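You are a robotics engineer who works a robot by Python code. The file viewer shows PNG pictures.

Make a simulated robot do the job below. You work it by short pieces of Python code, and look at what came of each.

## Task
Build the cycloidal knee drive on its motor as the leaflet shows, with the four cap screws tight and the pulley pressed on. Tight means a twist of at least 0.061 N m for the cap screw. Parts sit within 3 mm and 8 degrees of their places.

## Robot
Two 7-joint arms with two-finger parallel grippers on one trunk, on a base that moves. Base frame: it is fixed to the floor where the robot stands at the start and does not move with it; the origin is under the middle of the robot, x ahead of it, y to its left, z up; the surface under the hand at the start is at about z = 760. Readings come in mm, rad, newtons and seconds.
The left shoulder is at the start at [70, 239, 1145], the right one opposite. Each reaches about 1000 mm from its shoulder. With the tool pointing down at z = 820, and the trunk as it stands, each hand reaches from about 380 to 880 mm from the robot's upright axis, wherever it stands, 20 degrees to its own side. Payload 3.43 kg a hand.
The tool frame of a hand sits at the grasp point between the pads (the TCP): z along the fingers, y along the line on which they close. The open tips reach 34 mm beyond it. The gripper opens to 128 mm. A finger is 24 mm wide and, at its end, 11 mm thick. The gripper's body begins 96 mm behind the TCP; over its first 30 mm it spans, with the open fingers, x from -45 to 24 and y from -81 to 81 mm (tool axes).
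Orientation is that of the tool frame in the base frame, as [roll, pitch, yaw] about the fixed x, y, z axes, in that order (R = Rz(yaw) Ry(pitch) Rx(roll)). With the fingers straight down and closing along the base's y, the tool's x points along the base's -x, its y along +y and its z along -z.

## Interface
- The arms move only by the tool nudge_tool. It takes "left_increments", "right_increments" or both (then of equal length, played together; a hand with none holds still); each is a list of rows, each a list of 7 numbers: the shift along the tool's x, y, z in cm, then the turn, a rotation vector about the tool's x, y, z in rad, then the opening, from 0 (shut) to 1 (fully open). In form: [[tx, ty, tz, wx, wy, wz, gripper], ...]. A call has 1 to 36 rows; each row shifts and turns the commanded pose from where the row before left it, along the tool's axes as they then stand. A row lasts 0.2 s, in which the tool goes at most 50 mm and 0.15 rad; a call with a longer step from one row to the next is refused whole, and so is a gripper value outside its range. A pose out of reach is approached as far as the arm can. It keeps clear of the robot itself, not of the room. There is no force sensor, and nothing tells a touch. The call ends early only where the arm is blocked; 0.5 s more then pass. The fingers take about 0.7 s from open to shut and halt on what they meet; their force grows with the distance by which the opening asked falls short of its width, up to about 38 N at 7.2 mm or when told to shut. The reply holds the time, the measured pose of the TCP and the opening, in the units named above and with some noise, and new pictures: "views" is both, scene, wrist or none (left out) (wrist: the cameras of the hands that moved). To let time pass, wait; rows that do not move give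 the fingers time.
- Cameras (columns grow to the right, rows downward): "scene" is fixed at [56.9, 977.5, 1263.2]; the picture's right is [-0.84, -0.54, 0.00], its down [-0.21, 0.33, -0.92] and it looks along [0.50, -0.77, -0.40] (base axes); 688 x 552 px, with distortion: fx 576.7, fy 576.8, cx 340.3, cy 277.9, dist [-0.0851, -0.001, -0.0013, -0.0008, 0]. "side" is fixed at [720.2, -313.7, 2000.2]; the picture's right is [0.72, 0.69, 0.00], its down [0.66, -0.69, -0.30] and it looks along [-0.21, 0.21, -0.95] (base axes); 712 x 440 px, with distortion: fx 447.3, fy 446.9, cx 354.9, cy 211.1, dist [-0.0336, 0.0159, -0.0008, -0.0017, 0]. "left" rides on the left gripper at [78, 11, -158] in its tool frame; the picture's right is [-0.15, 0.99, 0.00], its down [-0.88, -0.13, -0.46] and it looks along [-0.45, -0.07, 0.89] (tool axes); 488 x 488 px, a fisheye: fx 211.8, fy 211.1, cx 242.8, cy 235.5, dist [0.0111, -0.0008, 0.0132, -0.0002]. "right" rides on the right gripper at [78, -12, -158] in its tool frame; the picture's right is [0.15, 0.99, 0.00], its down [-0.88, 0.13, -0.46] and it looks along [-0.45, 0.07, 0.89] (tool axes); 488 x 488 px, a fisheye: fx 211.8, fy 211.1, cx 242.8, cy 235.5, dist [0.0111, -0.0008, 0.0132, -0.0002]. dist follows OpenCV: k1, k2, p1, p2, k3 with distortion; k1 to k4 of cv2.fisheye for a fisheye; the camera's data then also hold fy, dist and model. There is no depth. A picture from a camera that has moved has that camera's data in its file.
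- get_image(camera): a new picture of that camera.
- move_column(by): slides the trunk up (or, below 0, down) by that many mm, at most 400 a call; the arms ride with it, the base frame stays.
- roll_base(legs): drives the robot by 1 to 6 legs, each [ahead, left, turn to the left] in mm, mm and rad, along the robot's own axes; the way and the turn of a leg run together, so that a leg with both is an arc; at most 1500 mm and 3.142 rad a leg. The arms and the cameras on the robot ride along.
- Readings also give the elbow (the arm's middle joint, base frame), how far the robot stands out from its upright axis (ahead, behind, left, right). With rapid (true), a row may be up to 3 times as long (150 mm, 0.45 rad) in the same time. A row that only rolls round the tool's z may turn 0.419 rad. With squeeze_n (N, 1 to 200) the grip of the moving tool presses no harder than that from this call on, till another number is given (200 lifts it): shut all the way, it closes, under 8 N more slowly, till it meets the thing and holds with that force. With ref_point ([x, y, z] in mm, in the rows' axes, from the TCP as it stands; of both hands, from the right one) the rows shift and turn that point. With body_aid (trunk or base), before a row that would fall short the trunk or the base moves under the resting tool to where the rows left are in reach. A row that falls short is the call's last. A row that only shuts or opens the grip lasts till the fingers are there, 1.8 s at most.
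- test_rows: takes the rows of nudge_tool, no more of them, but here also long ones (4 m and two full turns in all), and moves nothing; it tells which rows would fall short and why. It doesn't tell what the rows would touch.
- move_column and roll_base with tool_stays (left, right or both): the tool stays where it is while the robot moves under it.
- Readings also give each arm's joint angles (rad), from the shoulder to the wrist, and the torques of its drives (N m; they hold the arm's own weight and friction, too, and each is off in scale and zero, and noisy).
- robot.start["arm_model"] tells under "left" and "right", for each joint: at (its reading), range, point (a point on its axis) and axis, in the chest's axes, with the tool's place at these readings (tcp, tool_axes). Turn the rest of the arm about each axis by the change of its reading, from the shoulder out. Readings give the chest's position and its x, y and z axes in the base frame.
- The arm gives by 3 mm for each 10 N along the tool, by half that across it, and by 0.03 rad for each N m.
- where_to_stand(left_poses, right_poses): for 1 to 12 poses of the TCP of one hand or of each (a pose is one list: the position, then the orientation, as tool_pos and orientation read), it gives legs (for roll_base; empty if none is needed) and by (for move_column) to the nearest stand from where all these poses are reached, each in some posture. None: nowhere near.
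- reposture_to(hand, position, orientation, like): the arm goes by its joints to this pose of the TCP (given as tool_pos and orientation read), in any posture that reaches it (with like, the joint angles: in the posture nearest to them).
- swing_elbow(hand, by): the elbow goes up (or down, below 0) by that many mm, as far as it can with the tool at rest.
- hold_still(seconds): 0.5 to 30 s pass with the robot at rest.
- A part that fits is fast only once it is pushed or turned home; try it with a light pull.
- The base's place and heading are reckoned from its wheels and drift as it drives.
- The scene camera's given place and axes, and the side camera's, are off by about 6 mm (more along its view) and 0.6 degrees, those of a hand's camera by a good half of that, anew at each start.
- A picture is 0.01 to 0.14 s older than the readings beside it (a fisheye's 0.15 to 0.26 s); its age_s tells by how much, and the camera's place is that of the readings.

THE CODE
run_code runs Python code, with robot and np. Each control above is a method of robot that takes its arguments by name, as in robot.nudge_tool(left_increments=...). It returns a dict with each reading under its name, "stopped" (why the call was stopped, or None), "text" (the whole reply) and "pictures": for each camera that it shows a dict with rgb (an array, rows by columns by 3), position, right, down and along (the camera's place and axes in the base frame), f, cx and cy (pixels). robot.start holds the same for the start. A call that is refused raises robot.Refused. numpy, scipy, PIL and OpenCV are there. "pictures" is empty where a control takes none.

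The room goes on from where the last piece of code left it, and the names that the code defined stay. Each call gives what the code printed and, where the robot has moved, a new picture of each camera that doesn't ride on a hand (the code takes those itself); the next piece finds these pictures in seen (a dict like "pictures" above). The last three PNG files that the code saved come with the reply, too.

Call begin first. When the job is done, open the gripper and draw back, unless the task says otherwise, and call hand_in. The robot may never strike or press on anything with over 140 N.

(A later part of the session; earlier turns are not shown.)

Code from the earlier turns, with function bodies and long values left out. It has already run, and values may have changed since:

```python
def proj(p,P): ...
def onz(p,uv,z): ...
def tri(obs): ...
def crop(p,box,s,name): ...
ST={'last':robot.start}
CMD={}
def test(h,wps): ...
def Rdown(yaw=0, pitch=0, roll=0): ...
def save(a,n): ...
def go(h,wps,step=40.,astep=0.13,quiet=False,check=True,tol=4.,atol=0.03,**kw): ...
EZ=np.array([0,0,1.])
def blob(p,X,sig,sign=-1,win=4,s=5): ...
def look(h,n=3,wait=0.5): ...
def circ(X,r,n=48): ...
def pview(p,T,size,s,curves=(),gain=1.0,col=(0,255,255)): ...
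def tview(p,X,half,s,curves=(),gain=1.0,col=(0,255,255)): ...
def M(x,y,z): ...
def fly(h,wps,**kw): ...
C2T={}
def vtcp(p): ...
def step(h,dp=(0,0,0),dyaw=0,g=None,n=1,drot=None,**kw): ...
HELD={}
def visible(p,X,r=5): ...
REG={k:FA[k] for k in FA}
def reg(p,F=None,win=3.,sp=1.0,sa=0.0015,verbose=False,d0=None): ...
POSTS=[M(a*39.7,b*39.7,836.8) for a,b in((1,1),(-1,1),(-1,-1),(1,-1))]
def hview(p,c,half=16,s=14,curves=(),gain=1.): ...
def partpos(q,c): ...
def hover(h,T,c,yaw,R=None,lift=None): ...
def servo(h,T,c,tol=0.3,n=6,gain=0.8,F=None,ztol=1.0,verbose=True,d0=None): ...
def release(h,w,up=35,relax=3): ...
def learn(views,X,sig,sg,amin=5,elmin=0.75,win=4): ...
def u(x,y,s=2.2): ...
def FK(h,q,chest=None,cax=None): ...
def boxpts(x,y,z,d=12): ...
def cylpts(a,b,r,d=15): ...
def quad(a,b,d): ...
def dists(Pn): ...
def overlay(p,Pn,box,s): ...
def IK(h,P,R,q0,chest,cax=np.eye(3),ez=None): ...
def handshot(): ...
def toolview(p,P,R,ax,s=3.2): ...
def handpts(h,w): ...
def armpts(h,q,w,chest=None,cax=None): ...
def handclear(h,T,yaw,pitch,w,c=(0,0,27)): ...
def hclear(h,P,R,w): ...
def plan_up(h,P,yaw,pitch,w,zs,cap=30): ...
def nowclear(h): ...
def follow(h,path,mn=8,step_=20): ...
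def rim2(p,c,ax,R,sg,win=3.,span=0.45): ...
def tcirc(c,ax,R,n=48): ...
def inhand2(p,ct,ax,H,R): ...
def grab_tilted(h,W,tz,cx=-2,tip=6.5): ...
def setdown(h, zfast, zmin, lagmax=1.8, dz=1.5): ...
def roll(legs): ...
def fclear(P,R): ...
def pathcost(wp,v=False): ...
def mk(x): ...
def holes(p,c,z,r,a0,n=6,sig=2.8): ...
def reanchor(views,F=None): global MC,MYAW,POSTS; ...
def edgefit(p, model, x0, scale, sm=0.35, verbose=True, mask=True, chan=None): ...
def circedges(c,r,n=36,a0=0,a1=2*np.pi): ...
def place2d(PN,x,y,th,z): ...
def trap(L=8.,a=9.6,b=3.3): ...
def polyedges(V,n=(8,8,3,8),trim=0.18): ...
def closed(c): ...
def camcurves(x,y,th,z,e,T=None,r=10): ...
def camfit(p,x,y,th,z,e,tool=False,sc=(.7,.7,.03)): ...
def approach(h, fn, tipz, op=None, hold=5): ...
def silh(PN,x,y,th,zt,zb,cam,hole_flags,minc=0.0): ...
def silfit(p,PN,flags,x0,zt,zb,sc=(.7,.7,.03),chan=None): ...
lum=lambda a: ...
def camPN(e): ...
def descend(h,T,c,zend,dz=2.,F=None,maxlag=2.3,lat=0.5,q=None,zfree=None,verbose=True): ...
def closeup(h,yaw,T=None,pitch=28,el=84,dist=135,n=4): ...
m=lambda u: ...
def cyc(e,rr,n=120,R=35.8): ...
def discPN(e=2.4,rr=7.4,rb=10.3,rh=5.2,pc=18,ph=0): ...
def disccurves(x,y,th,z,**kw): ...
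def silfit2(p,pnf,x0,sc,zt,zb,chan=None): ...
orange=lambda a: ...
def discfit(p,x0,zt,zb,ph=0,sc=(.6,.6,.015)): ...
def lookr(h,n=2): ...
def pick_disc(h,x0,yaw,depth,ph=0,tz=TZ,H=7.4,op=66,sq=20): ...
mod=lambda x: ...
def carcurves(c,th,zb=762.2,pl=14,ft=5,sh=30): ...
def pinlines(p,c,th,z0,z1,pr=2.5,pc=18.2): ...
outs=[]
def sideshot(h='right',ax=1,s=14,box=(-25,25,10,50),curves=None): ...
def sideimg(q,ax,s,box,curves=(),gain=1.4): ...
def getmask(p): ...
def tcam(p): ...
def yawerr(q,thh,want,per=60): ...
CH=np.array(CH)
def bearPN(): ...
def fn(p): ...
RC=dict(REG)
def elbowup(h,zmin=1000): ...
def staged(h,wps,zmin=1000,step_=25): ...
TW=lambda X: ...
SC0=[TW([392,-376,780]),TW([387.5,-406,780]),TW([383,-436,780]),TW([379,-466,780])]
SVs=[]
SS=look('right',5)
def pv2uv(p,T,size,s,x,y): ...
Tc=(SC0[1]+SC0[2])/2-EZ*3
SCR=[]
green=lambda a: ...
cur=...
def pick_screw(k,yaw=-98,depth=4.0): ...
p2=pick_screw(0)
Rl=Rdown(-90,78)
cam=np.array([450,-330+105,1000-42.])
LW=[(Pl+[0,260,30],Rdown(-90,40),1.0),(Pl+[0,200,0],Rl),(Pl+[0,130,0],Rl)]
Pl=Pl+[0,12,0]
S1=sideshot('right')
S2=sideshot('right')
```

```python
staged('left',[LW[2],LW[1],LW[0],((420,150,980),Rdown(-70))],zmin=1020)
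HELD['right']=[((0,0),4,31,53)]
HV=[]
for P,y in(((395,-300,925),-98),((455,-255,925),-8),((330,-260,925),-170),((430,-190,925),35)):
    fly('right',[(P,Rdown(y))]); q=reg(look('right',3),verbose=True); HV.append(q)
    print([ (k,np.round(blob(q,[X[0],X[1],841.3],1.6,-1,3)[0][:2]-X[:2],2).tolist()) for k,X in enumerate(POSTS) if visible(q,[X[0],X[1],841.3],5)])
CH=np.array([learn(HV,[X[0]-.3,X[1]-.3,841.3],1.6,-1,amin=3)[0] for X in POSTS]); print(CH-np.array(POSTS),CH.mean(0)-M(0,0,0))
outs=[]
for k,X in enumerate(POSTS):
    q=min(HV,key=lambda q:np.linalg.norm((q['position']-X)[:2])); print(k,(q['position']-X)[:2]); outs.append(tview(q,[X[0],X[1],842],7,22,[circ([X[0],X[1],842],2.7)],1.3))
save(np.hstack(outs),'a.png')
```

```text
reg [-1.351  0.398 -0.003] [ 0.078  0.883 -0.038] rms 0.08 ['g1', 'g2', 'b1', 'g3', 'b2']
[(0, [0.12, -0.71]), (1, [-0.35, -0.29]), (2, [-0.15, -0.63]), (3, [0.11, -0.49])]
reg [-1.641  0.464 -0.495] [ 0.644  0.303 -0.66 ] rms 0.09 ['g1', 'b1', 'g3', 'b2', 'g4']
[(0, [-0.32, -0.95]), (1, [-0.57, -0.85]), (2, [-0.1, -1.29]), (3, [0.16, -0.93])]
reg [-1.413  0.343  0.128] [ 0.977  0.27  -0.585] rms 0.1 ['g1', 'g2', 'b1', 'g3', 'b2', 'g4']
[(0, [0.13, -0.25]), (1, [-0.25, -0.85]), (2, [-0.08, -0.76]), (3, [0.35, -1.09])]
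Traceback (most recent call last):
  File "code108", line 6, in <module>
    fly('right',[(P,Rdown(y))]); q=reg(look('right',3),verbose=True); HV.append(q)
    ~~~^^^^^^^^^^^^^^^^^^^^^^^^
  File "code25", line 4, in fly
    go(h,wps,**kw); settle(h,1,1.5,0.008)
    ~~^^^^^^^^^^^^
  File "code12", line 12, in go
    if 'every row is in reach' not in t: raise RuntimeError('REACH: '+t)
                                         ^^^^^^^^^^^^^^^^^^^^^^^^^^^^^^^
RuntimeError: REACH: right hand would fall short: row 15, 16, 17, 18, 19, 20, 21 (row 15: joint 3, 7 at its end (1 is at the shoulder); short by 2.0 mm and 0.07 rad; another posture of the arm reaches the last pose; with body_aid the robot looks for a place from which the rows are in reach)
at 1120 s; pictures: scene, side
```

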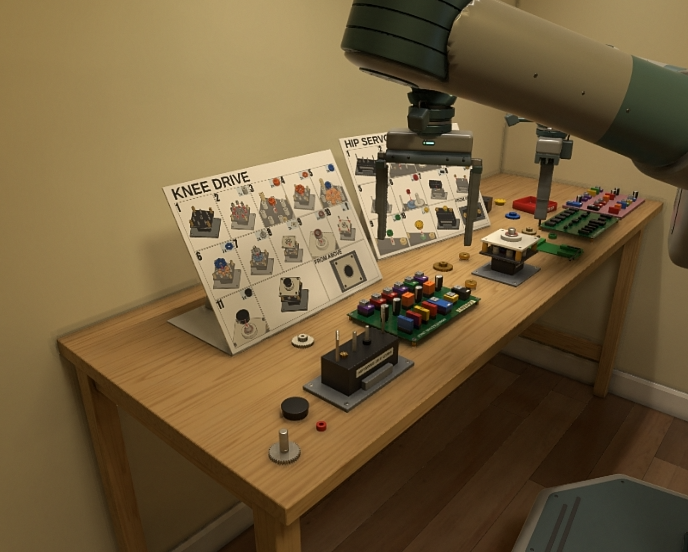

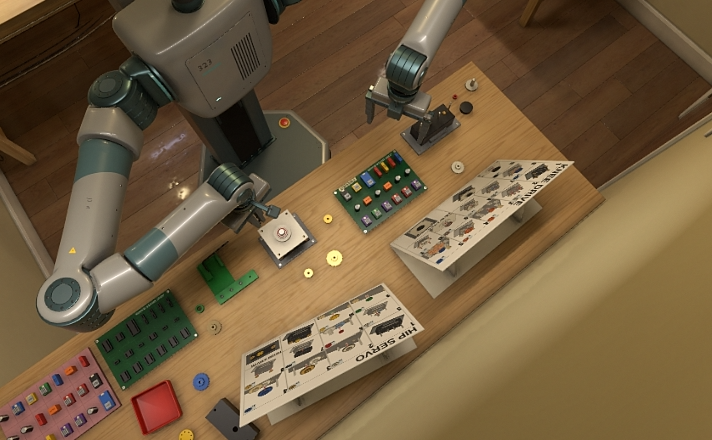

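```python
CH=np.array([learn(HV,[X[0]-.1,X[1]-.7,841.3],1.6,-1,amin=3)[0] for X in POSTS]); print(CH-np.array(POSTS),CH.mean(0)-M(0,0,0))
outs=[]
for k,X in enumerate(POSTS):
    R=Rdown(-150 if k in(0,1) else -120,12); cam=np.array([X[0],X[1],1035]); P=cam-R@C2T['right'][0]
    tip=P+R@np.array([0,0,53]); print(k,P,tip)
```

```text
[ 415.125 -281.975  836.532] 3 [0.3 0.  0.3]
[ 427.048 -201.998  836.588] 3 [0.1 0.1 0.2]
[ 347.344 -189.93   836.463] 3 [0.1 0.2 0.1]
[ 335.556 -269.778  837.355] 3 [0.1 0.2 0.2]
[[ 0.437 -1.447 -0.268]
 [ 0.3    0.051 -0.212]
 [-0.926  0.058 -0.337]
 [-0.653 -1.312  0.555]] [ -0.21   -0.663 836.735]
0 [ 328.871 -343.199  897.359] [ 319.328 -348.708  845.517]
1 [ 340.932 -264.72   897.359] [ 331.389 -270.23   845.517]
2 [ 305.286 -287.171  897.359] [ 299.777 -296.714  845.517]
3 [ 293.225 -365.65   897.359] [ 287.716 -375.193  845.517]
at 1120 s; pictures: none, as the robot has not moved
```

```python
fly('right',[((380,-400,960),Rdown(-100)),((400,-500,1000),Rdown(-40))])
def holeviews(h='left',dist=105,ks=(1,0,3,2)):
    V={}
    for k in ks:
        X=np.array([POSTS[k][0],POSTS[k][1],842]); R=Rdown(-95,30); P=X+EZ*dist-R@C2T[h][0]; tip=P+R@np.array([12,0,35])
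        assert tip[2]>812,tip
        if not V: staged(h,[((400,-150,960),Rdown(-95,15),0.95),(P+EZ*70,R)])
        else: fly(h,[(CMD[h][0]+EZ*40,None),(P+EZ*40,R)])
        go(h,[(P,R)],step=15,tol=6,quiet=True); V[k]=look(h,5)
    step(h,(0,0,70),n=4); return V
V=holeviews()
outs=[]
for k in range(4):
    q=V[k]; W=blob(q,[POSTS[k][0],POSTS[k][1],842],1.6,-1,6)[0]; print(k,W,(q['position']-W)); outs.append(tview(q,W,5,32,gain=1.25))
save(np.hstack(outs),'a.png')
```

```text
0 [ 415.723 -281.941  842.   ] [ -4.652   0.107 107.735]
1 [ 427.686 -203.312  842.   ] [  2.502   3.554 108.807]
2 [ 347.987 -191.437  842.   ] [  0.365   4.604 103.203]
3 [ 335.558 -269.454  842.   ] [ -0.896   3.71  107.494]
at 1147 s; pictures: scene, side, a.png
```

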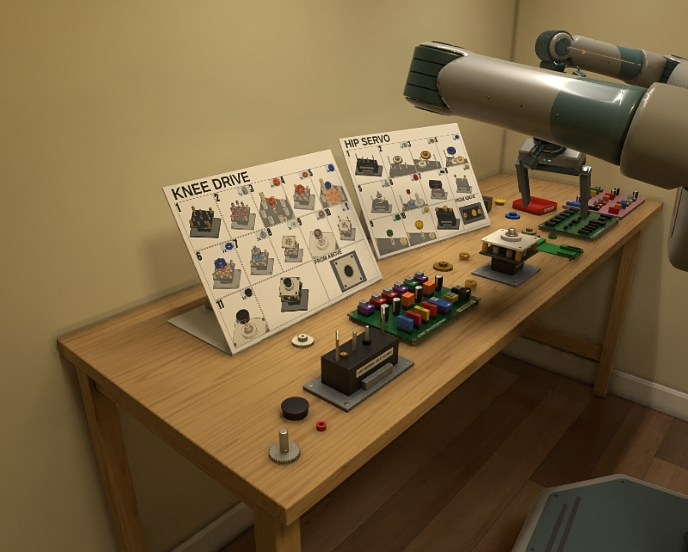

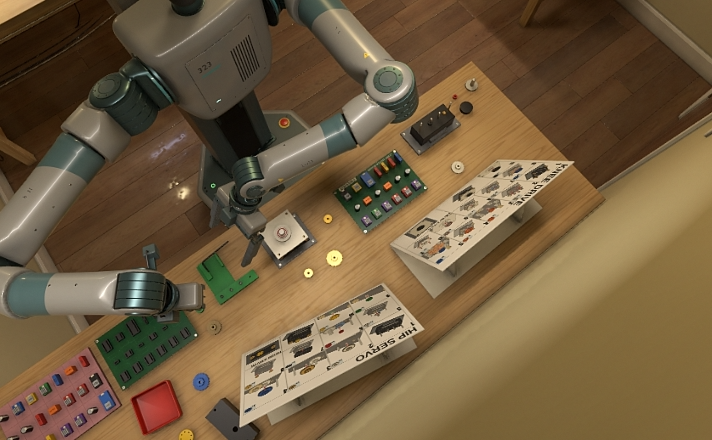

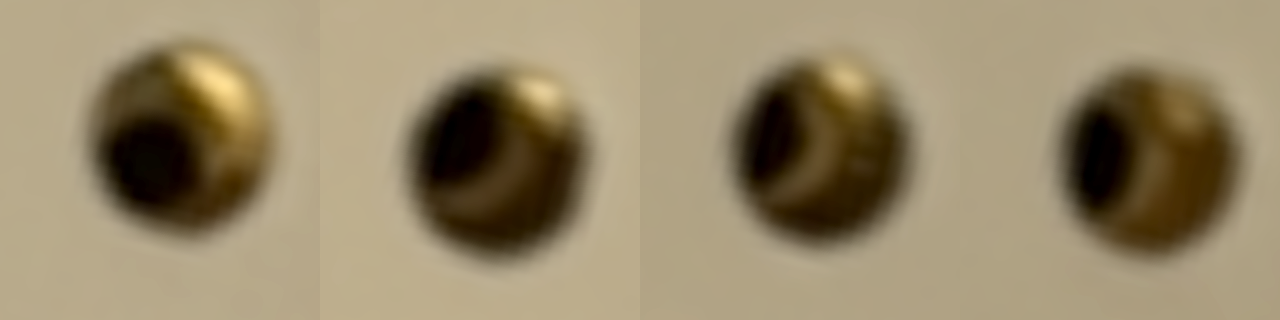

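```python
cc=np.array([0,0.35,35.0])
staged('left',[((420,-235,930),Rdown(-50,10),0.44),((381,-235,905),Rdown(-8.7))])
q,e=servo('left',M(0,0,856),cc,tol=0.6,n=3,ztol=1.5)
q,e=servo('left',M(0,0,846)+[0,0.1,0],cc,tol=0.3,n=8,ztol=1.0)
step('left',g=0.0,squeeze_n=12); ST['last']=robot.hold_still(seconds=1.0)
q=reg(look('left',3)); print(q['w'],partpos(q,cc)-M(0,0,0))
q,e=servo('left',M(0,0,846)+[-e[0]*0+0.1,0.1,0],cc,tol=0.3,n=5,ztol=1.5)
release('left',56,50,0)
V=holeviews(ks=(1,3))
outs=[]
for k in V:
    q=V[k]; W=blob(q,[POSTS[k][0],POSTS[k][1],842],2.2,-1,6)[0]; print(k,W,(q['position']-W)); outs.append(tview(q,W,5,32,gain=1.25))
save(np.hstack(outs),'a.png')
```

```text
servo e [  2.05  -0.84 -16.52] d [0.1 1.1 0.8] nf 5 rms 0.04 tilt [-2. -3.]
Traceback (most recent call last):
  File "code111", line 4, in <module>
    q,e=servo('left',M(0,0,856),cc,tol=0.6,n=3,ztol=1.5)
        ~~~~~^^^^^^^^^^^^^^^^^^^^^^^^^^^^^^^^^^^^^^^^^^^
  File "code32", line 7, in servo
    assert np.linalg.norm(e[:2])<8 and abs(e[2])<16
           ^^^^^^^^^^^^^^^^^^^^^^^^^^^^^^^^^^^^^^^^
AssertionError
at 1153 s; pictures: scene, side
```

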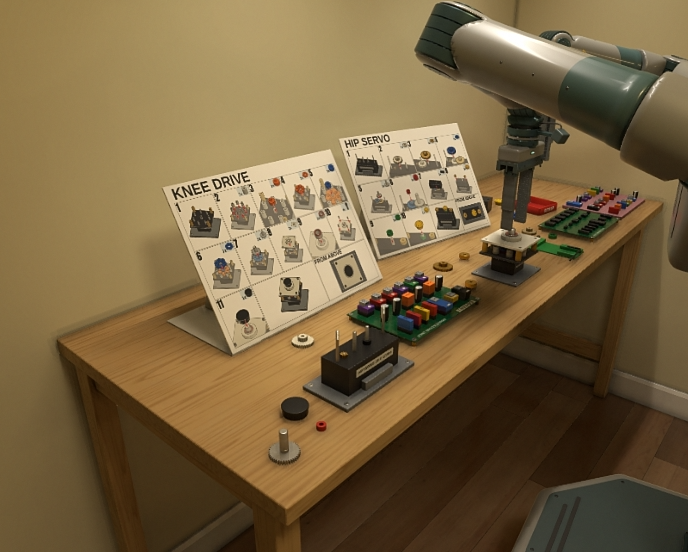

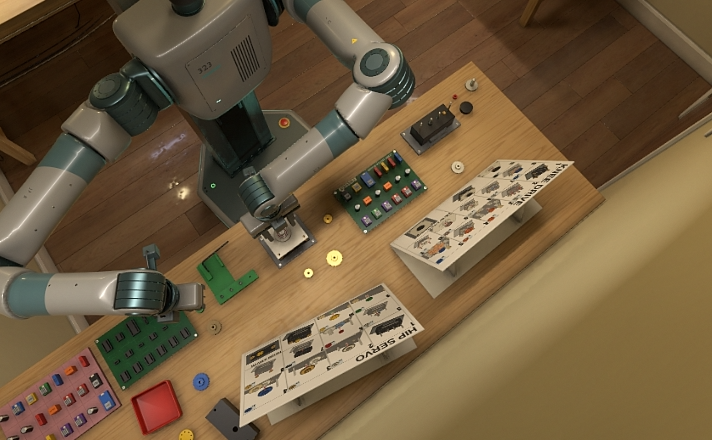

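```python
cc=np.array([0,0.35,35.0])
step('left',(0,0,-8),n=2)
q,e=servo('left',M(0,0,856),cc,tol=0.5)
q,e=servo('left',M(0,0,846)+np.array([0,0.1,0]),cc,tol=0.3)
p=look('left',2)
save([p['rgb']],'a.png') if False else None
import inspect
from PIL import Image
Image.fromarray(p['rgb'].astype(np.uint8)).resize((976,976)).save('a.png')
```

```text
servo e [ 2.3  -1.25 -8.03] d [-0.6  1.1  0.6] nf 5 rms 0.04 tilt [-3. -3.]
 servo e [-1.15 -0.07  0.46] d [-1.2  0.2  1.3] nf 4 rms 0.15 tilt [-3. -1.]
 servo e [-0.2  -0.37  0.54] d [-1.1  0.4  0.2] nf 5 rms 0.14 tilt [-2. -3.]
 servo e [ 0.   -0.25 -9.64] d [-1.3  0.3  0.3] nf 5 rms 0.14 tilt [-1. -3.]
 servo e [ 0.42  0.44 -0.59] d [-1.  -0.4 -0.1] nf 5 rms 0.28 tilt [-2. -4.]
 servo e [-0.12  0.45 -0.18] d [-0.1 -1.2 -0.8] nf 5 rms 0.2 tilt [-3. -3.]
 servo e [-0.14 -0.16  0.45] d [-0.9 -0.2 -0.9] nf 5 rms 0.19 tilt [-1. -3.]
at 1160 s; pictures: scene, side, a.png
```

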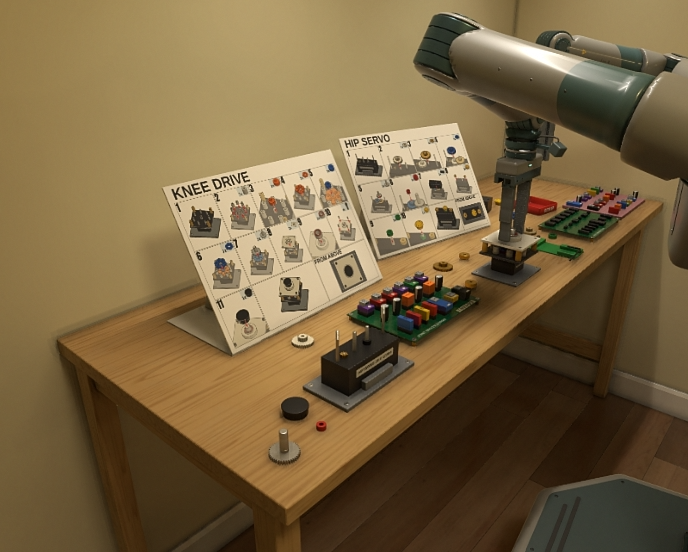

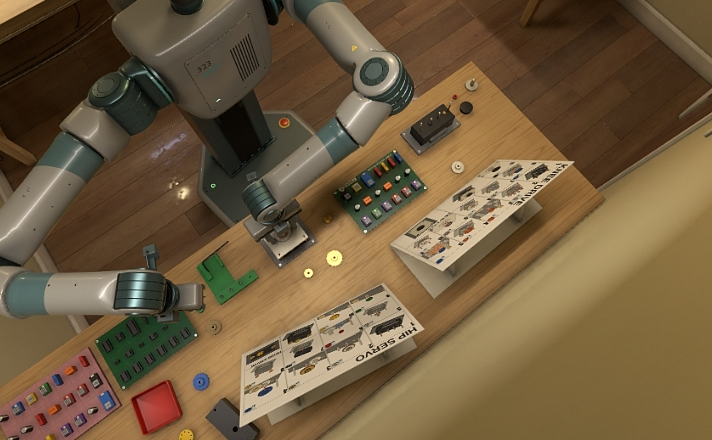

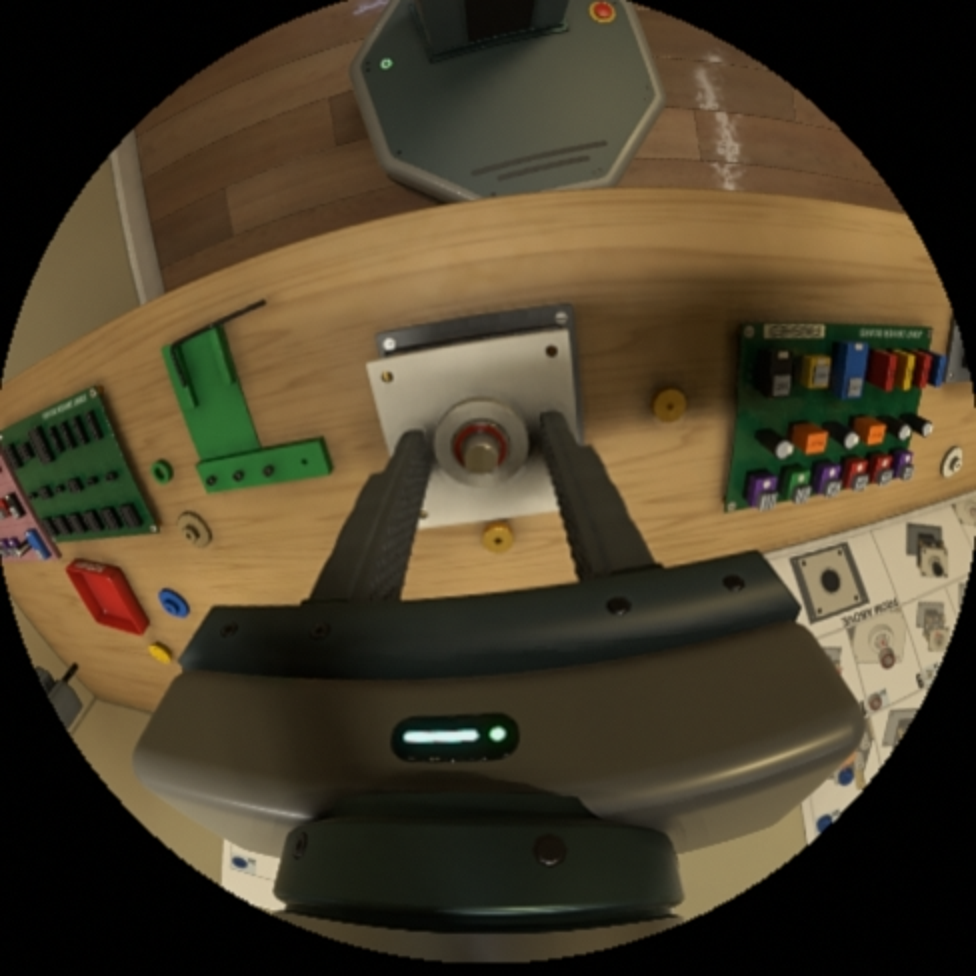

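```python
r=step('left',g=0.0,squeeze_n=12); p=look('left',2,1.0); print('w',p['w'])
q=reg(p); print(M(0,0,846)-partpos(q,cc))
q,e=servo('left',M(0,0,846)+np.array([0,0.1,0]),cc,tol=0.3,n=3)
release('left',56,50,0)
V=holeviews(ks=(1,3))
ims=[]
for k in V:
    q=reg(V[k]); W=np.array([POSTS[k][0],POSTS[k][1],842.])
    print(k,'cam off',(q['position']-W).round(1),q['nf'],q['d'][:3].round(1))
    ims.append(tview(q,W,6,32,[circ(W,2.8)] if False else ()))
save(np.hstack(ims),'a.png')
```

```text
w 45.1
[-0.301 -0.32  -0.047]
 servo e [-0.46 -0.18  0.36] d [-0.8 -0.2  0.6] nf 4 rms 0.16 tilt [5. 2.]
 servo e [-0.07  0.39 -0.  ] d [-1.  -0.  -0.3] nf 5 rms 0.25 tilt [5. 0.]
 servo e [ 0.28 -0.02 -0.59] d [-0.2 -0.5  0.6] nf 5 rms 0.16 tilt [3. 0.]
reg: few features ['g2']
Traceback (most recent call last):
  File "code114", line 9, in <module>
    print(k,'cam off',(q['position']-W).round(1),q['nf'],q['d'][:3].round(1))
                       ~^^^^^^^^^^^^
TypeError: 'NoneType' object is not subscriptable
at 1181 s; pictures: scene, side
```

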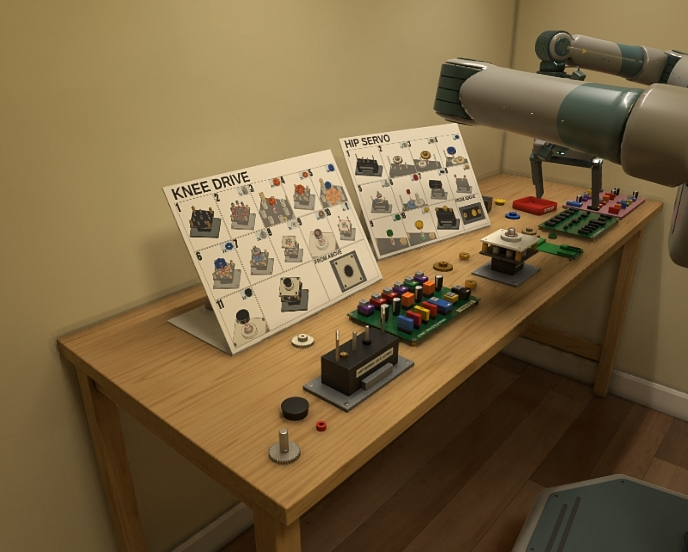

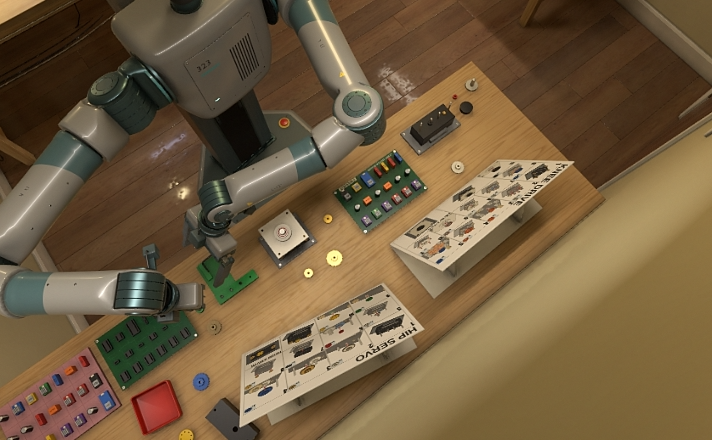

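```python
ims=[]
for k in V:
    q=V[k]; W=np.array([POSTS[k][0],POSTS[k][1],842.])
    print(k,'cam off',(q['position']-W).round(1))
    ims.append(tview(q,W,6,32))
save(np.hstack(ims),'a.png')
print(REG.keys(), RC.keys())
```

```text
1 cam off [ -1.3   0.2 107.5]
3 cam off [  1.6  -0.1 106.7]
dict_keys(['g1', 'g2', 'b1', 'g3', 'b2', 'g4']) dict_keys(['g1', 'g2', 'b1', 'g3', 'b2', 'g4', 'c0', 'c1', 'c2', 'c3'])
at 1181 s; pictures: a.png
```

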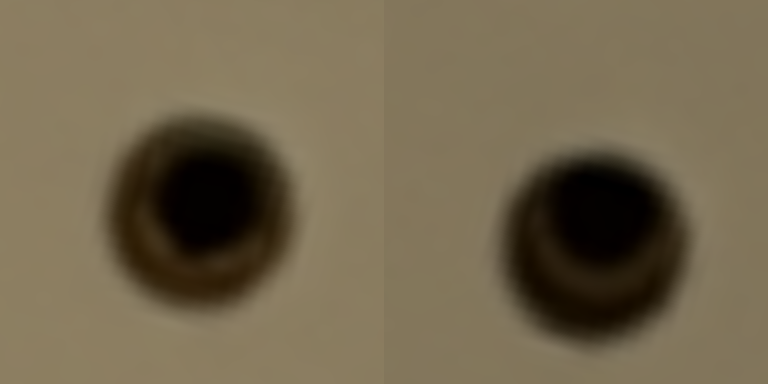

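```python
staged('left',[((400,-250,960),Rdown(-98.7,15),0.44)])
fly('left',[((381,-235,940),Rdown(-98.7),0.44)])
go('left',[((381,-235,897),None)],step=15,quiet=True)
q,e=servo('left',M(0,0,858),cc,tol=0.5)
q,e=servo('left',M(0,0,846),cc,tol=0.25,n=7)
p=look('left',2); crop(p,(120,100,370,350),4,'a.png')
```

```text
servo e [ 1.3   1.1  -7.18] d [-0.4  0.8  0.6] nf 5 rms 0.17 tilt [-0. -0.]
 servo e [ 0.22 -0.48 -1.06] d [-0.7  0.6  1.4] nf 5 rms 0.15 tilt [-3.  0.]
 servo e [-0.12 -0.59 -0.22] d [-0.5  0.5  1.2] nf 5 rms 0.13 tilt [-1. -1.]
 servo e [ 0.42  0.17 -0.09] d [-0.7 -0.7  1.4] nf 5 rms 0.16 tilt [-1. -1.]
 servo e [  0.34   0.2  -11.9 ] d [-0.6 -0.8  1.2] nf 5 rms 0.14 tilt [-1. -1.]
 servo e [-0.38 -0.32  0.42] d [0.2 0.2 0.7] nf 5 rms 0.15 tilt [-2.  0.]
 servo e [-0.53 -0.2   0.65] d [0.1 0.  0.5] nf 4 rms 0.14 tilt [-1.  0.]
 servo e [ 0.1   0.33 -0.71] d [0.3 0.4 0.4] nf 5 rms 0.19 tilt [-0. -0.]
 servo e [ 0.09  0.35 -0.65] d [0.3 0.4 0.4] nf 5 rms 0.18 tilt [-0. -0.]
 servo e [ 0.47  0.43 -0.11] d [ 0.5 -0.1  0.9] nf 5 rms 0.21 tilt [-1. -1.]
 servo e [-0.59  0.03  0.57] d [0.4 0.6 0.1] nf 5 rms 0.16 tilt [1. 1.]
at 1198 s; pictures: scene, side, a.png
```

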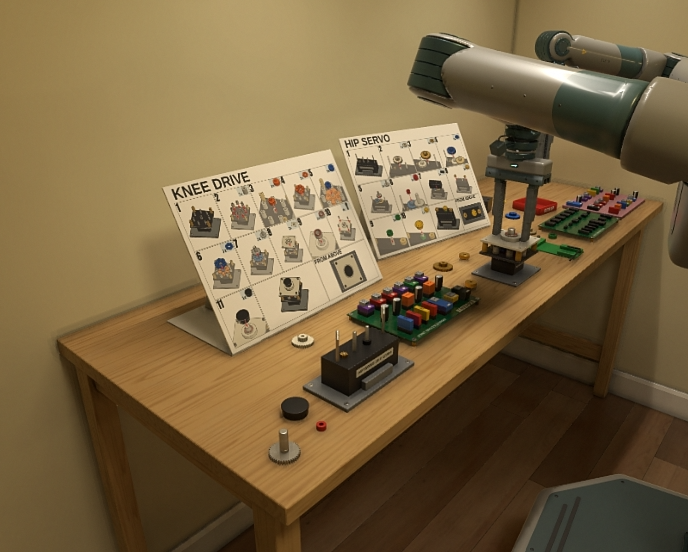

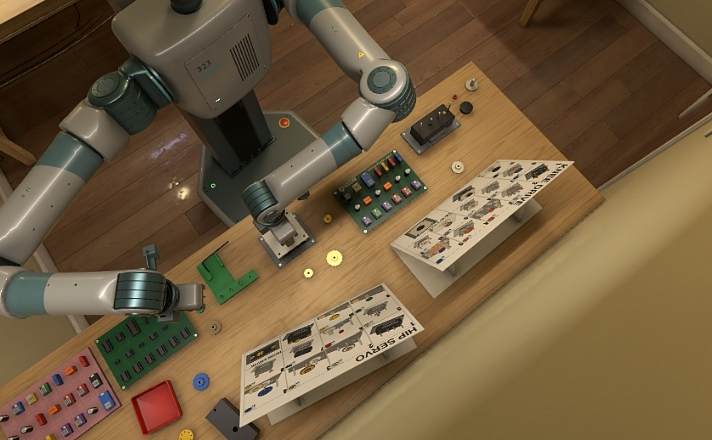

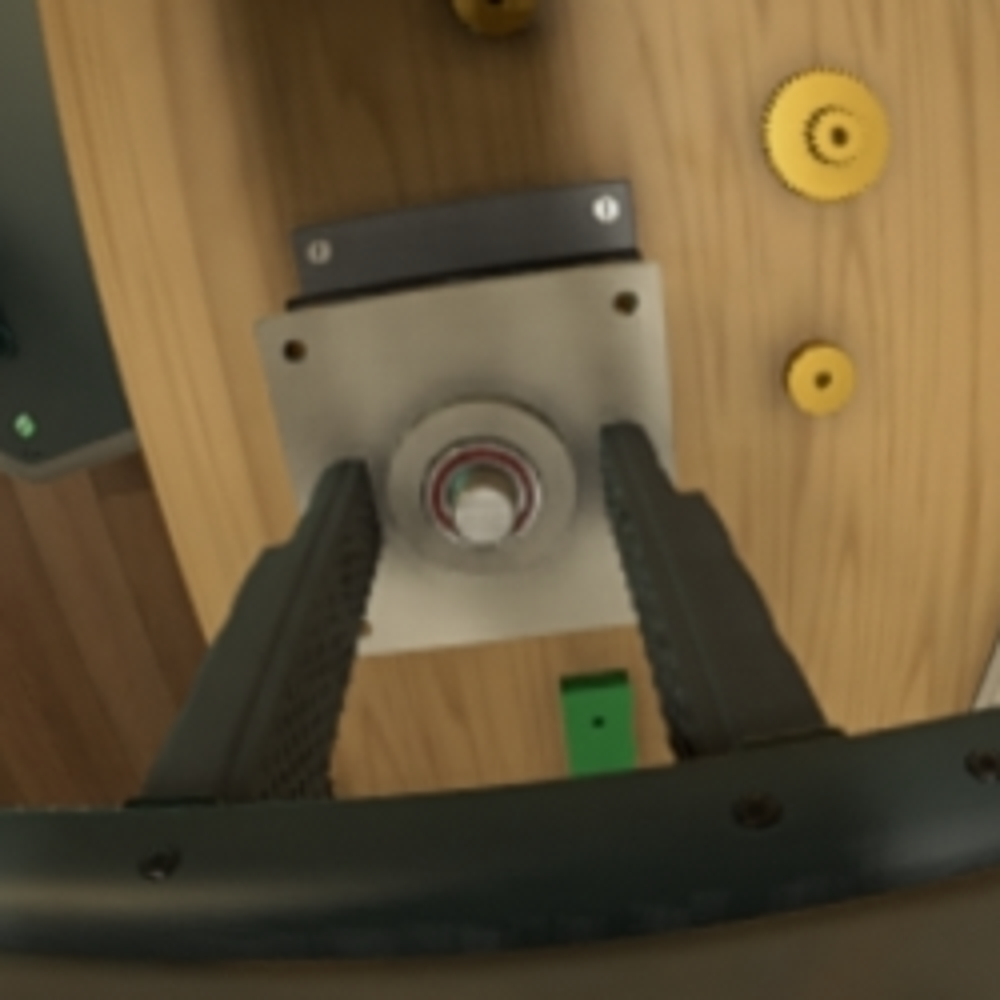

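```python
for i in range(8):
    q=reg(look('left',3,0.5)); e=M(0,0,846)-partpos(q,cc); print(e.round(2))
    if abs(e[0])<0.22 and abs(e[1])<0.7: break
    step('left',(e[0]*0.6,e[1]*0.5,0))
r=step('left',g=0.0,squeeze_n=10); p=look('left',3,1.0); print('w',p['w'])
q=reg(p); print(M(0,0,846)-partpos(q,cc))
release('left',56,50,0)
V=holeviews(ks=(1,0,3,2))
ims=[]
for k in V:
    q=V[k]; W=np.array([POSTS[k][0],POSTS[k][1],842.])
    print(k,'cam off',(q['position']-W).round(1))
    ims.append(tview(q,W,6,24,gain=1.5))
save(np.hstack(ims),'a.png')
```

```text
[-0.56  0.04  0.56]
[ 0.19 -0.04  0.06]
w 45.1
[ 0.132  0.001 -0.022]
1 cam off [ -0.4   1.3 106.2]
0 cam off [ -1.1   1.6 105.8]
3 cam off [ -1.2   1.8 111.2]
2 cam off [ -0.2   4.6 105.5]
at 1223 s; pictures: scene, side, a.png
```

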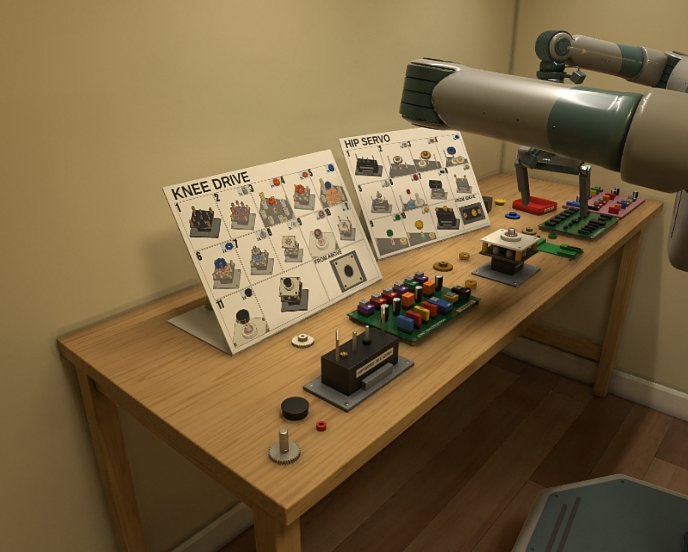

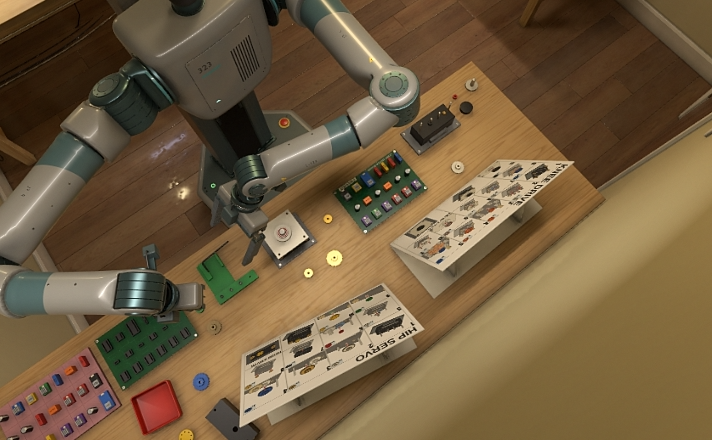

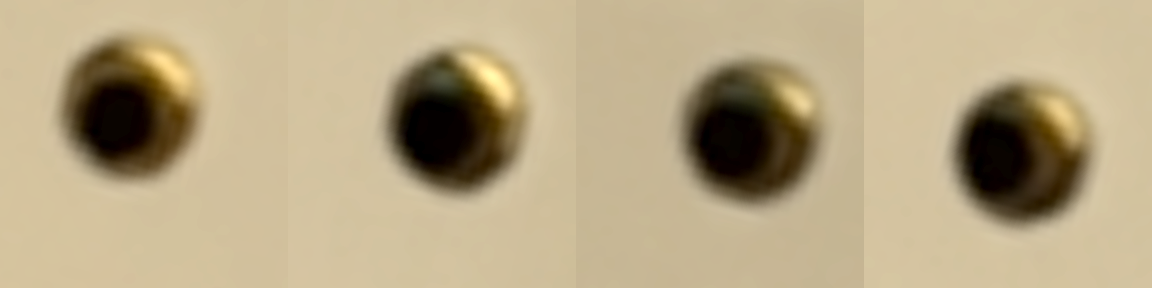

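```python
staged('left',[((400,-100,980),Rdown(-85,10),0.6),((420,150,980),Rdown(-70))])
print(LW,Pl,Rl); print(RC)
cb=np.array([-0.2,0.1,52.6])
T=np.array([POSTS[0][0],POSTS[0][1],856.])
hover('right',T,cb,0,lift=980)
p=look('right',3); q=reg(p,verbose=True); print(T-partpos(q,cb))
crop(p,(120,100,370,350),4,'a.png')
```

```text
[(array([ 436.372, -135.292, 1034.994]), array([[-0.   ,  1.   ,  0.   ],
       [ 0.766,  0.   , -0.643],
       [-0.643,  0.   , -0.766]]), 1.0), (array([ 436.372, -195.292, 1004.994]), array([[-0.   ,  1.   ,  0.   ],
       [ 0.208,  0.   , -0.978],
       [-0.978,  0.   , -0.208]])), (array([ 436.372, -265.292, 1004.994]), array([[-0.   ,  1.   ,  0.   ],
       [ 0.208,  0.   , -0.978],
       [-0.978,  0.   , -0.208]]))] [ 436.372 -383.292 1004.994] [[-0.     1.     0.   ]
 [ 0.208  0.    -0.978]
 [-0.978  0.    -0.208]]
{'g1': (array([ 420.886, -113.934,  774.884]), 1.6, -1), 'g2': (array([ 491.814, -259.44 ,  774.377]), 1.6, -1), 'b1': (array([382.358, -44.093, 774.636]), 2.5, 1), 'g3': (array([ 512.373, -180.23 ,  775.676]), 1.6, -1), 'b2': (array([521.594, -66.832, 774.429]), 2.5, 1), 'g4': (array([ 414.079, -535.832,  774.672]), 1.6, -1), 'c0': (array([ 414.148, -281.148,  840.8  ]), 1.6, -1), 'c1': (array([ 426.208, -202.669,  840.8  ]), 1.6, -1), 'c2': (array([ 347.73 , -190.608,  840.8  ]), 1.6, -1), 'c3': (array([ 335.669, -269.087,  840.8  ]), 1.6, -1)}
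reg [-1.264  0.526 -0.028] [ 1.343  0.91  -2.483] rms 0.1 ['g1', 'b1', 'g3', 'b2', 'g4']
[ 2.895 -1.833 -3.874]
at 1234 s; pictures: scene, side, a.png
```

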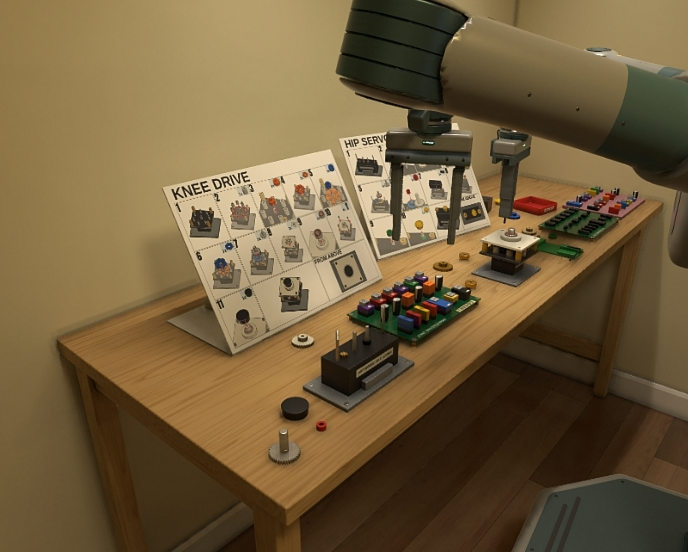

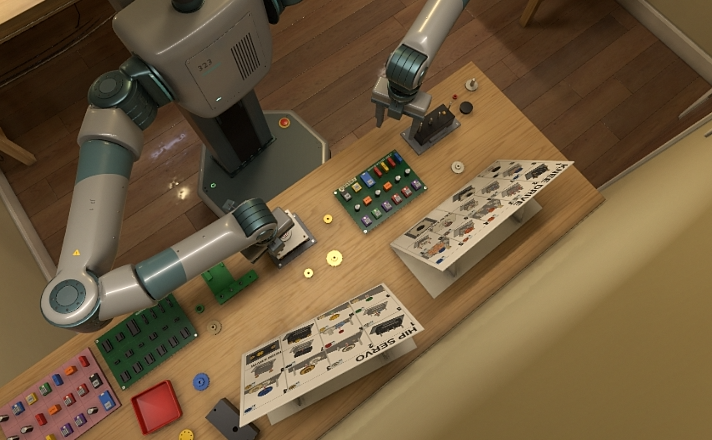

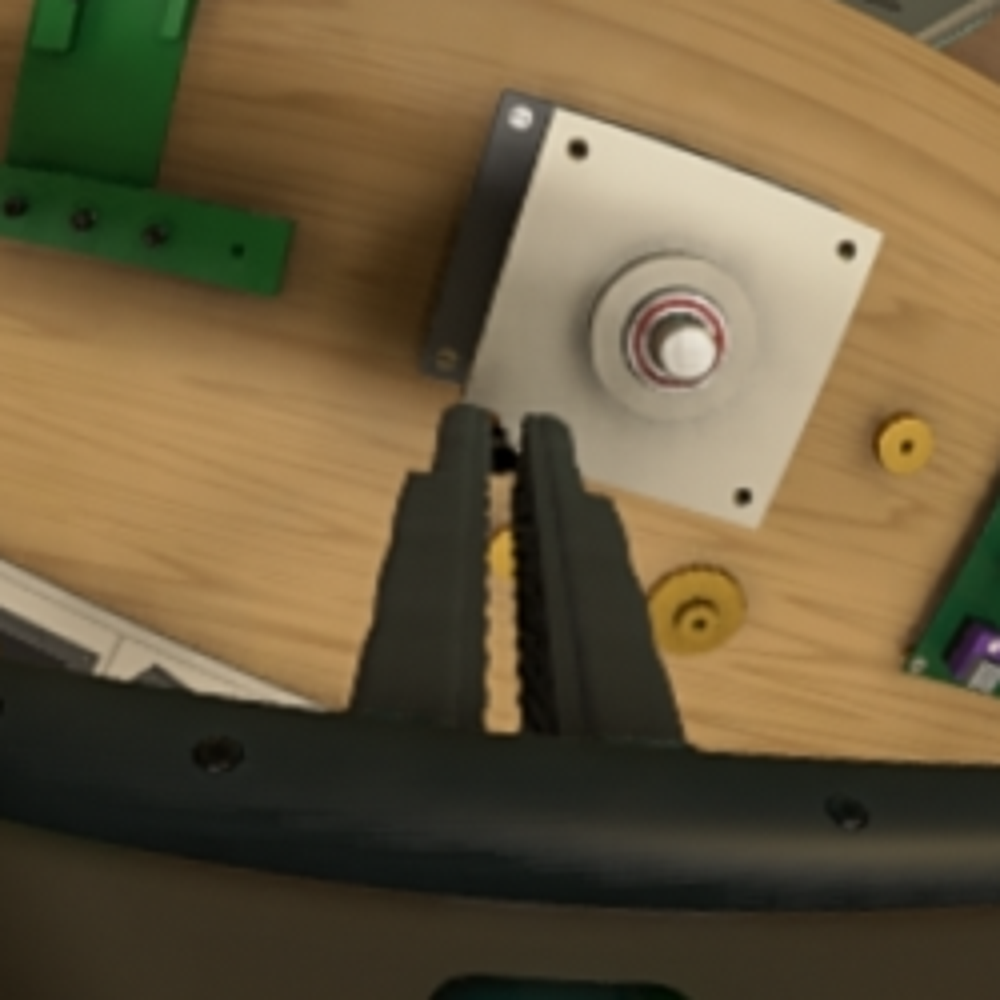

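```python
for k in range(4): RC['c%d'%k]=(np.array([POSTS[k][0],POSTS[k][1]-0.3,840.8]),1.6,-1)
q,e=servo('right',T,cb,tol=0.5,n=3)
for k in (1,2,3):
    W,a,ok=blob(q,RC['c%d'%k][0],1.6,-1,3); print(k,(W-RC['c%d'%k][0]).round(2),round(a,1))
T=np.array([POSTS[0][0],POSTS[0][1]-0.15,845.5])
q,e=servo('right',T,cb,tol=0.3,n=6,F=RC)
def scrview(q,k,c=None,size=30,s=24):
    X=np.array([POSTS[k][0],POSTS[k][1],842.]); cv=[]
    th=np.linspace(0,2*np.pi,40); cv.append(X+2.8*np.c_[np.cos(th),np.sin(th),0*th])
    if c is not None:
        Y=partpos(q,c); cv.append(Y+2.1*np.c_[np.cos(th),np.sin(th),0*th])
    return np.hstack([pview(q,X,size,s,(),1.5),pview(q,X,size,s,cv,1.5)])
save(scrview(q,0,cb),'a.png')
```

```text
servo e [ 2.85 -1.74 -4.05] d [-1.3  0.3 -0. ] nf 5 rms 0.12 tilt [-3. -7.]
 servo e [-0.4   0.23  0.79] d [-1.8 -0.1 -0.2] nf 5 rms 0.13 tilt [-3. -7.]
1 [0.65 0.59 0.  ] 36.8
2 [0.26 0.58 0.  ] 49.9
3 [0.02 0.19 0.  ] 52.2
 servo e [-0.28  0.14 -9.31] d [-2.2 -0.2 -0.7] nf 8 rms 0.16 tilt [-1. -7.]
 servo e [-0.3   0.9  -0.45] d [-1.1 -0.1  0.4] nf 8 rms 0.12 tilt [-2. -7.]
 servo e [-1.25  0.94  0.44] d [-2.2  0.6 -0.7] nf 8 rms 0.12 tilt [-1. -8.]
 servo e [-0.44 -0.1  -0.73] d [-1.2  0.8 -0.8] nf 8 rms 0.13 tilt [-2. -7.]
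 servo e [-0.   -0.67  0.81] d [-1.7  0.6 -0.6] nf 7 rms 0.16 tilt [-1. -7.]
 servo e [-0.03  1.16 -0.08] d [-2.5 -0.6  0.4] nf 8 rms 0.14 tilt [-2. -8.]
at 1242 s; pictures: scene, side, a.png
```

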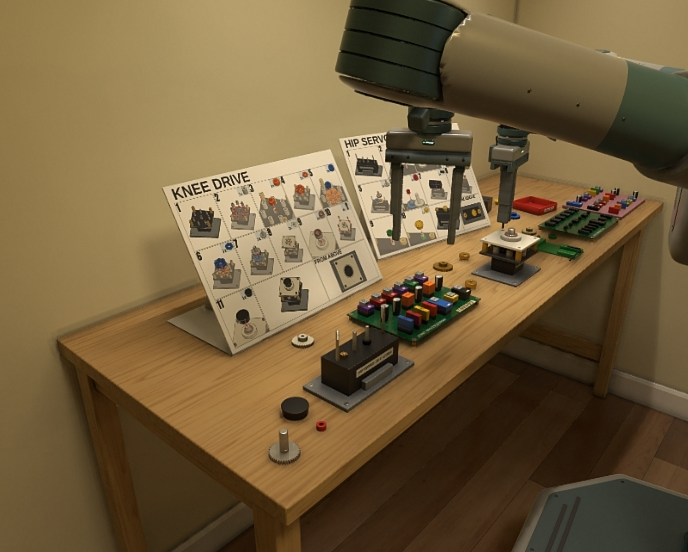

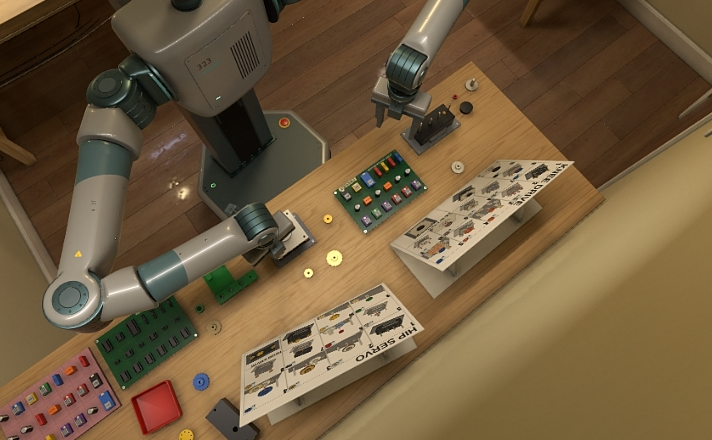

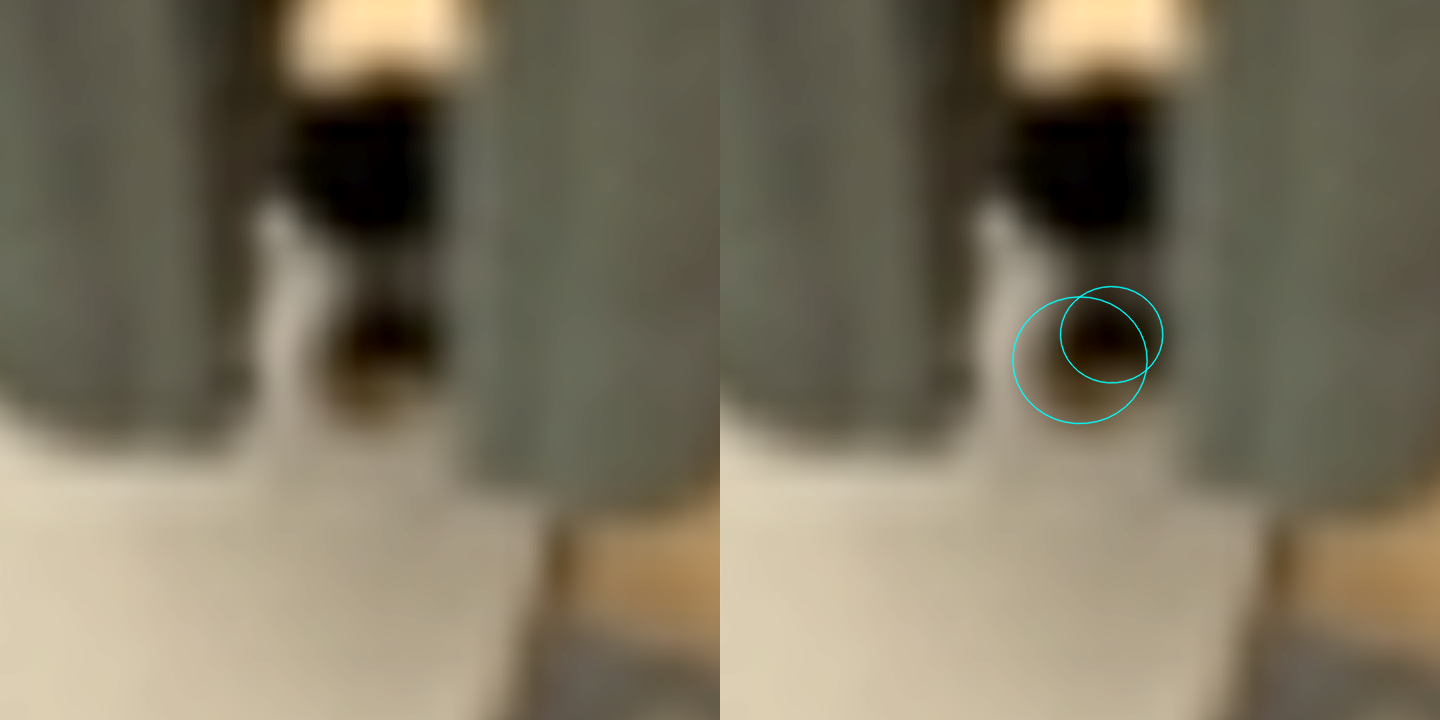

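```python
def holepos(h,k,off=14,F=None):
    R=CMD[h][1]; d=-R[:,0]*off; d[2]=0
    step(h,d+EZ*2,n=2); o=[]
    for i in range(2):
        q=reg(look(h,4,0.5),F or {a:b for a,b in RC.items() if a!='c%d'%k})
        W,a,ok=blob(q,np.array([POSTS[k][0],POSTS[k][1],840.8]),1.6,-1,3); o.append(W)
        x,s=silfit(q,[circedges((0,0),2.8,24)],[0],[W[0],W[1],0],842,842,sc=(1.2,1.2,.01)) if False else (W,0)
    print('hole',k,np.round(o,2),'vs',POSTS[k][:2].round(2))
    im=scrview(q,k,None,16,30)
    step(h,-d-EZ*2,n=2)
    return np.mean(o,0),im
W,im=holepos('right',0); save(im,'a.png')
```

```text
hole 0 [[ 414.85 -280.96  840.8 ]
 [ 414.95 -280.87  840.8 ]] vs [ 414.69 -280.53]
at 1245 s; pictures: scene, side, a.png
```

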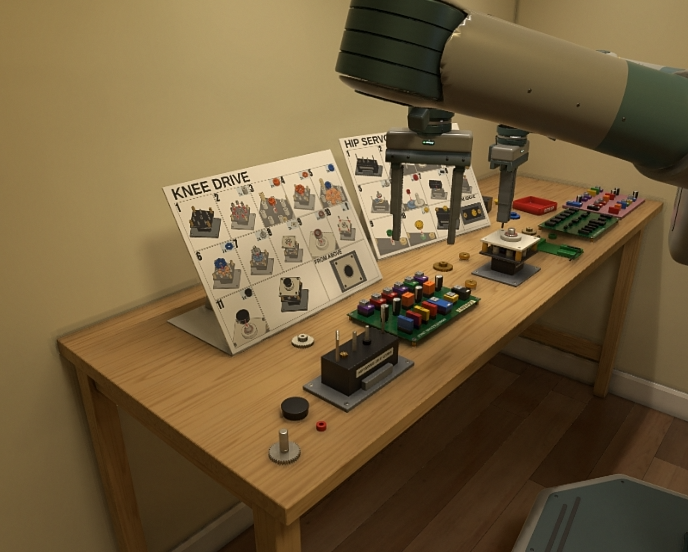

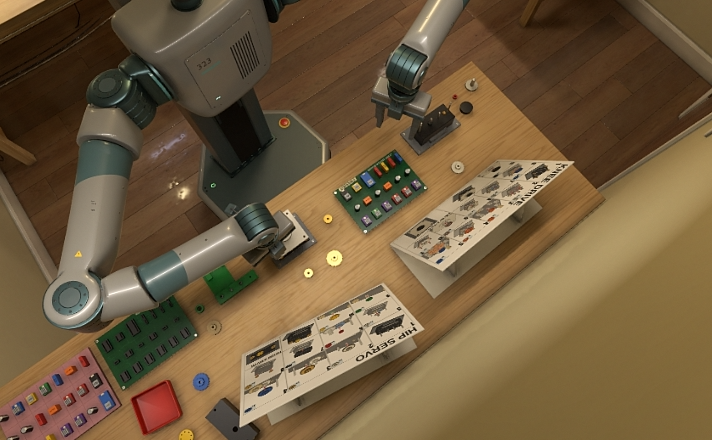

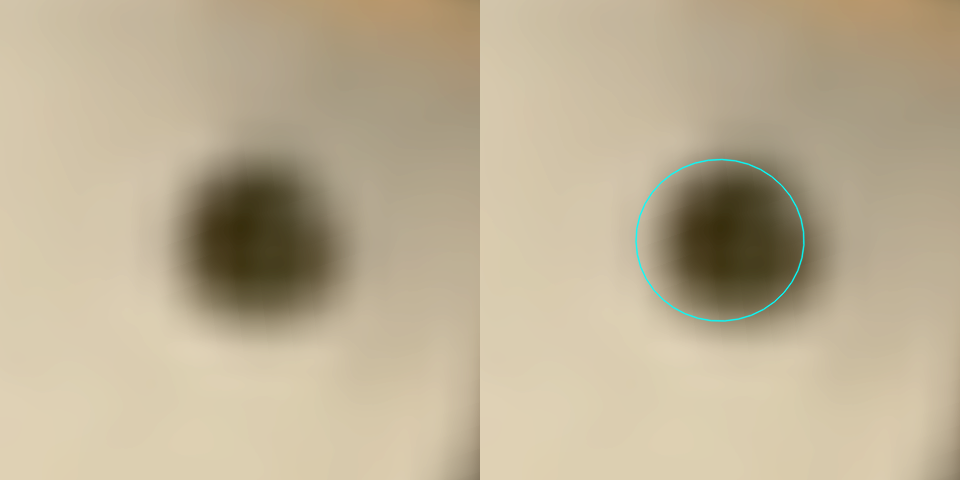

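```python
def fine(h,T,c,F,tol=0.3,n=10,g=0.5):
    for i in range(n):
        q=reg(look(h,2,0.5),F); e=np.array(T)-partpos(q,c); print('  e',e.round(2),q['nf'])
        if np.hypot(e[0],e[1])<tol and abs(e[2])<1.2: break
        assert np.linalg.norm(e)<8
        if i<n-1: step(h,e*(g if np.linalg.norm(e)<1.5 else 0.8))
    return q,e
T=np.array([POSTS[0][0]-0.1,POSTS[0][1]-0.45,844.])
q,e=fine('right',T,cb,RC)
X,q,bl=descend('right',T,cb,826,dz=1.5,F=RC,maxlag=1.8,lat=0.4,q=q,zfree=836)
print(X,bl)
save(scrview(q,0,cb),'a.png')
```

```text
e [-0.81  1.12 -2.34] 8
reg: few features ['b2']
Traceback (most recent call last):
  File "code121", line 9, in <module>
    q,e=fine('right',T,cb,RC)
        ~~~~^^^^^^^^^^^^^^^^^
  File "code121", line 3, in fine
    q=reg(look(h,2,0.5),F); e=np.array(T)-partpos(q,c); print('  e',e.round(2),q['nf'])
                                          ~~~~~~~^^^^^
  File "code31", line 16, in partpos
    P,R=vtcp(q); return P+R@c
        ~~~~^^^
  File "code26", line 14, in vtcp
    t,R=C2T[p['h']]; Rt=camR(p)@R.T; return p['position']-Rt@t,Rt
            ~^^^^^
TypeError: 'NoneType' object is not subscriptable
at 1247 s; pictures: scene, side
```

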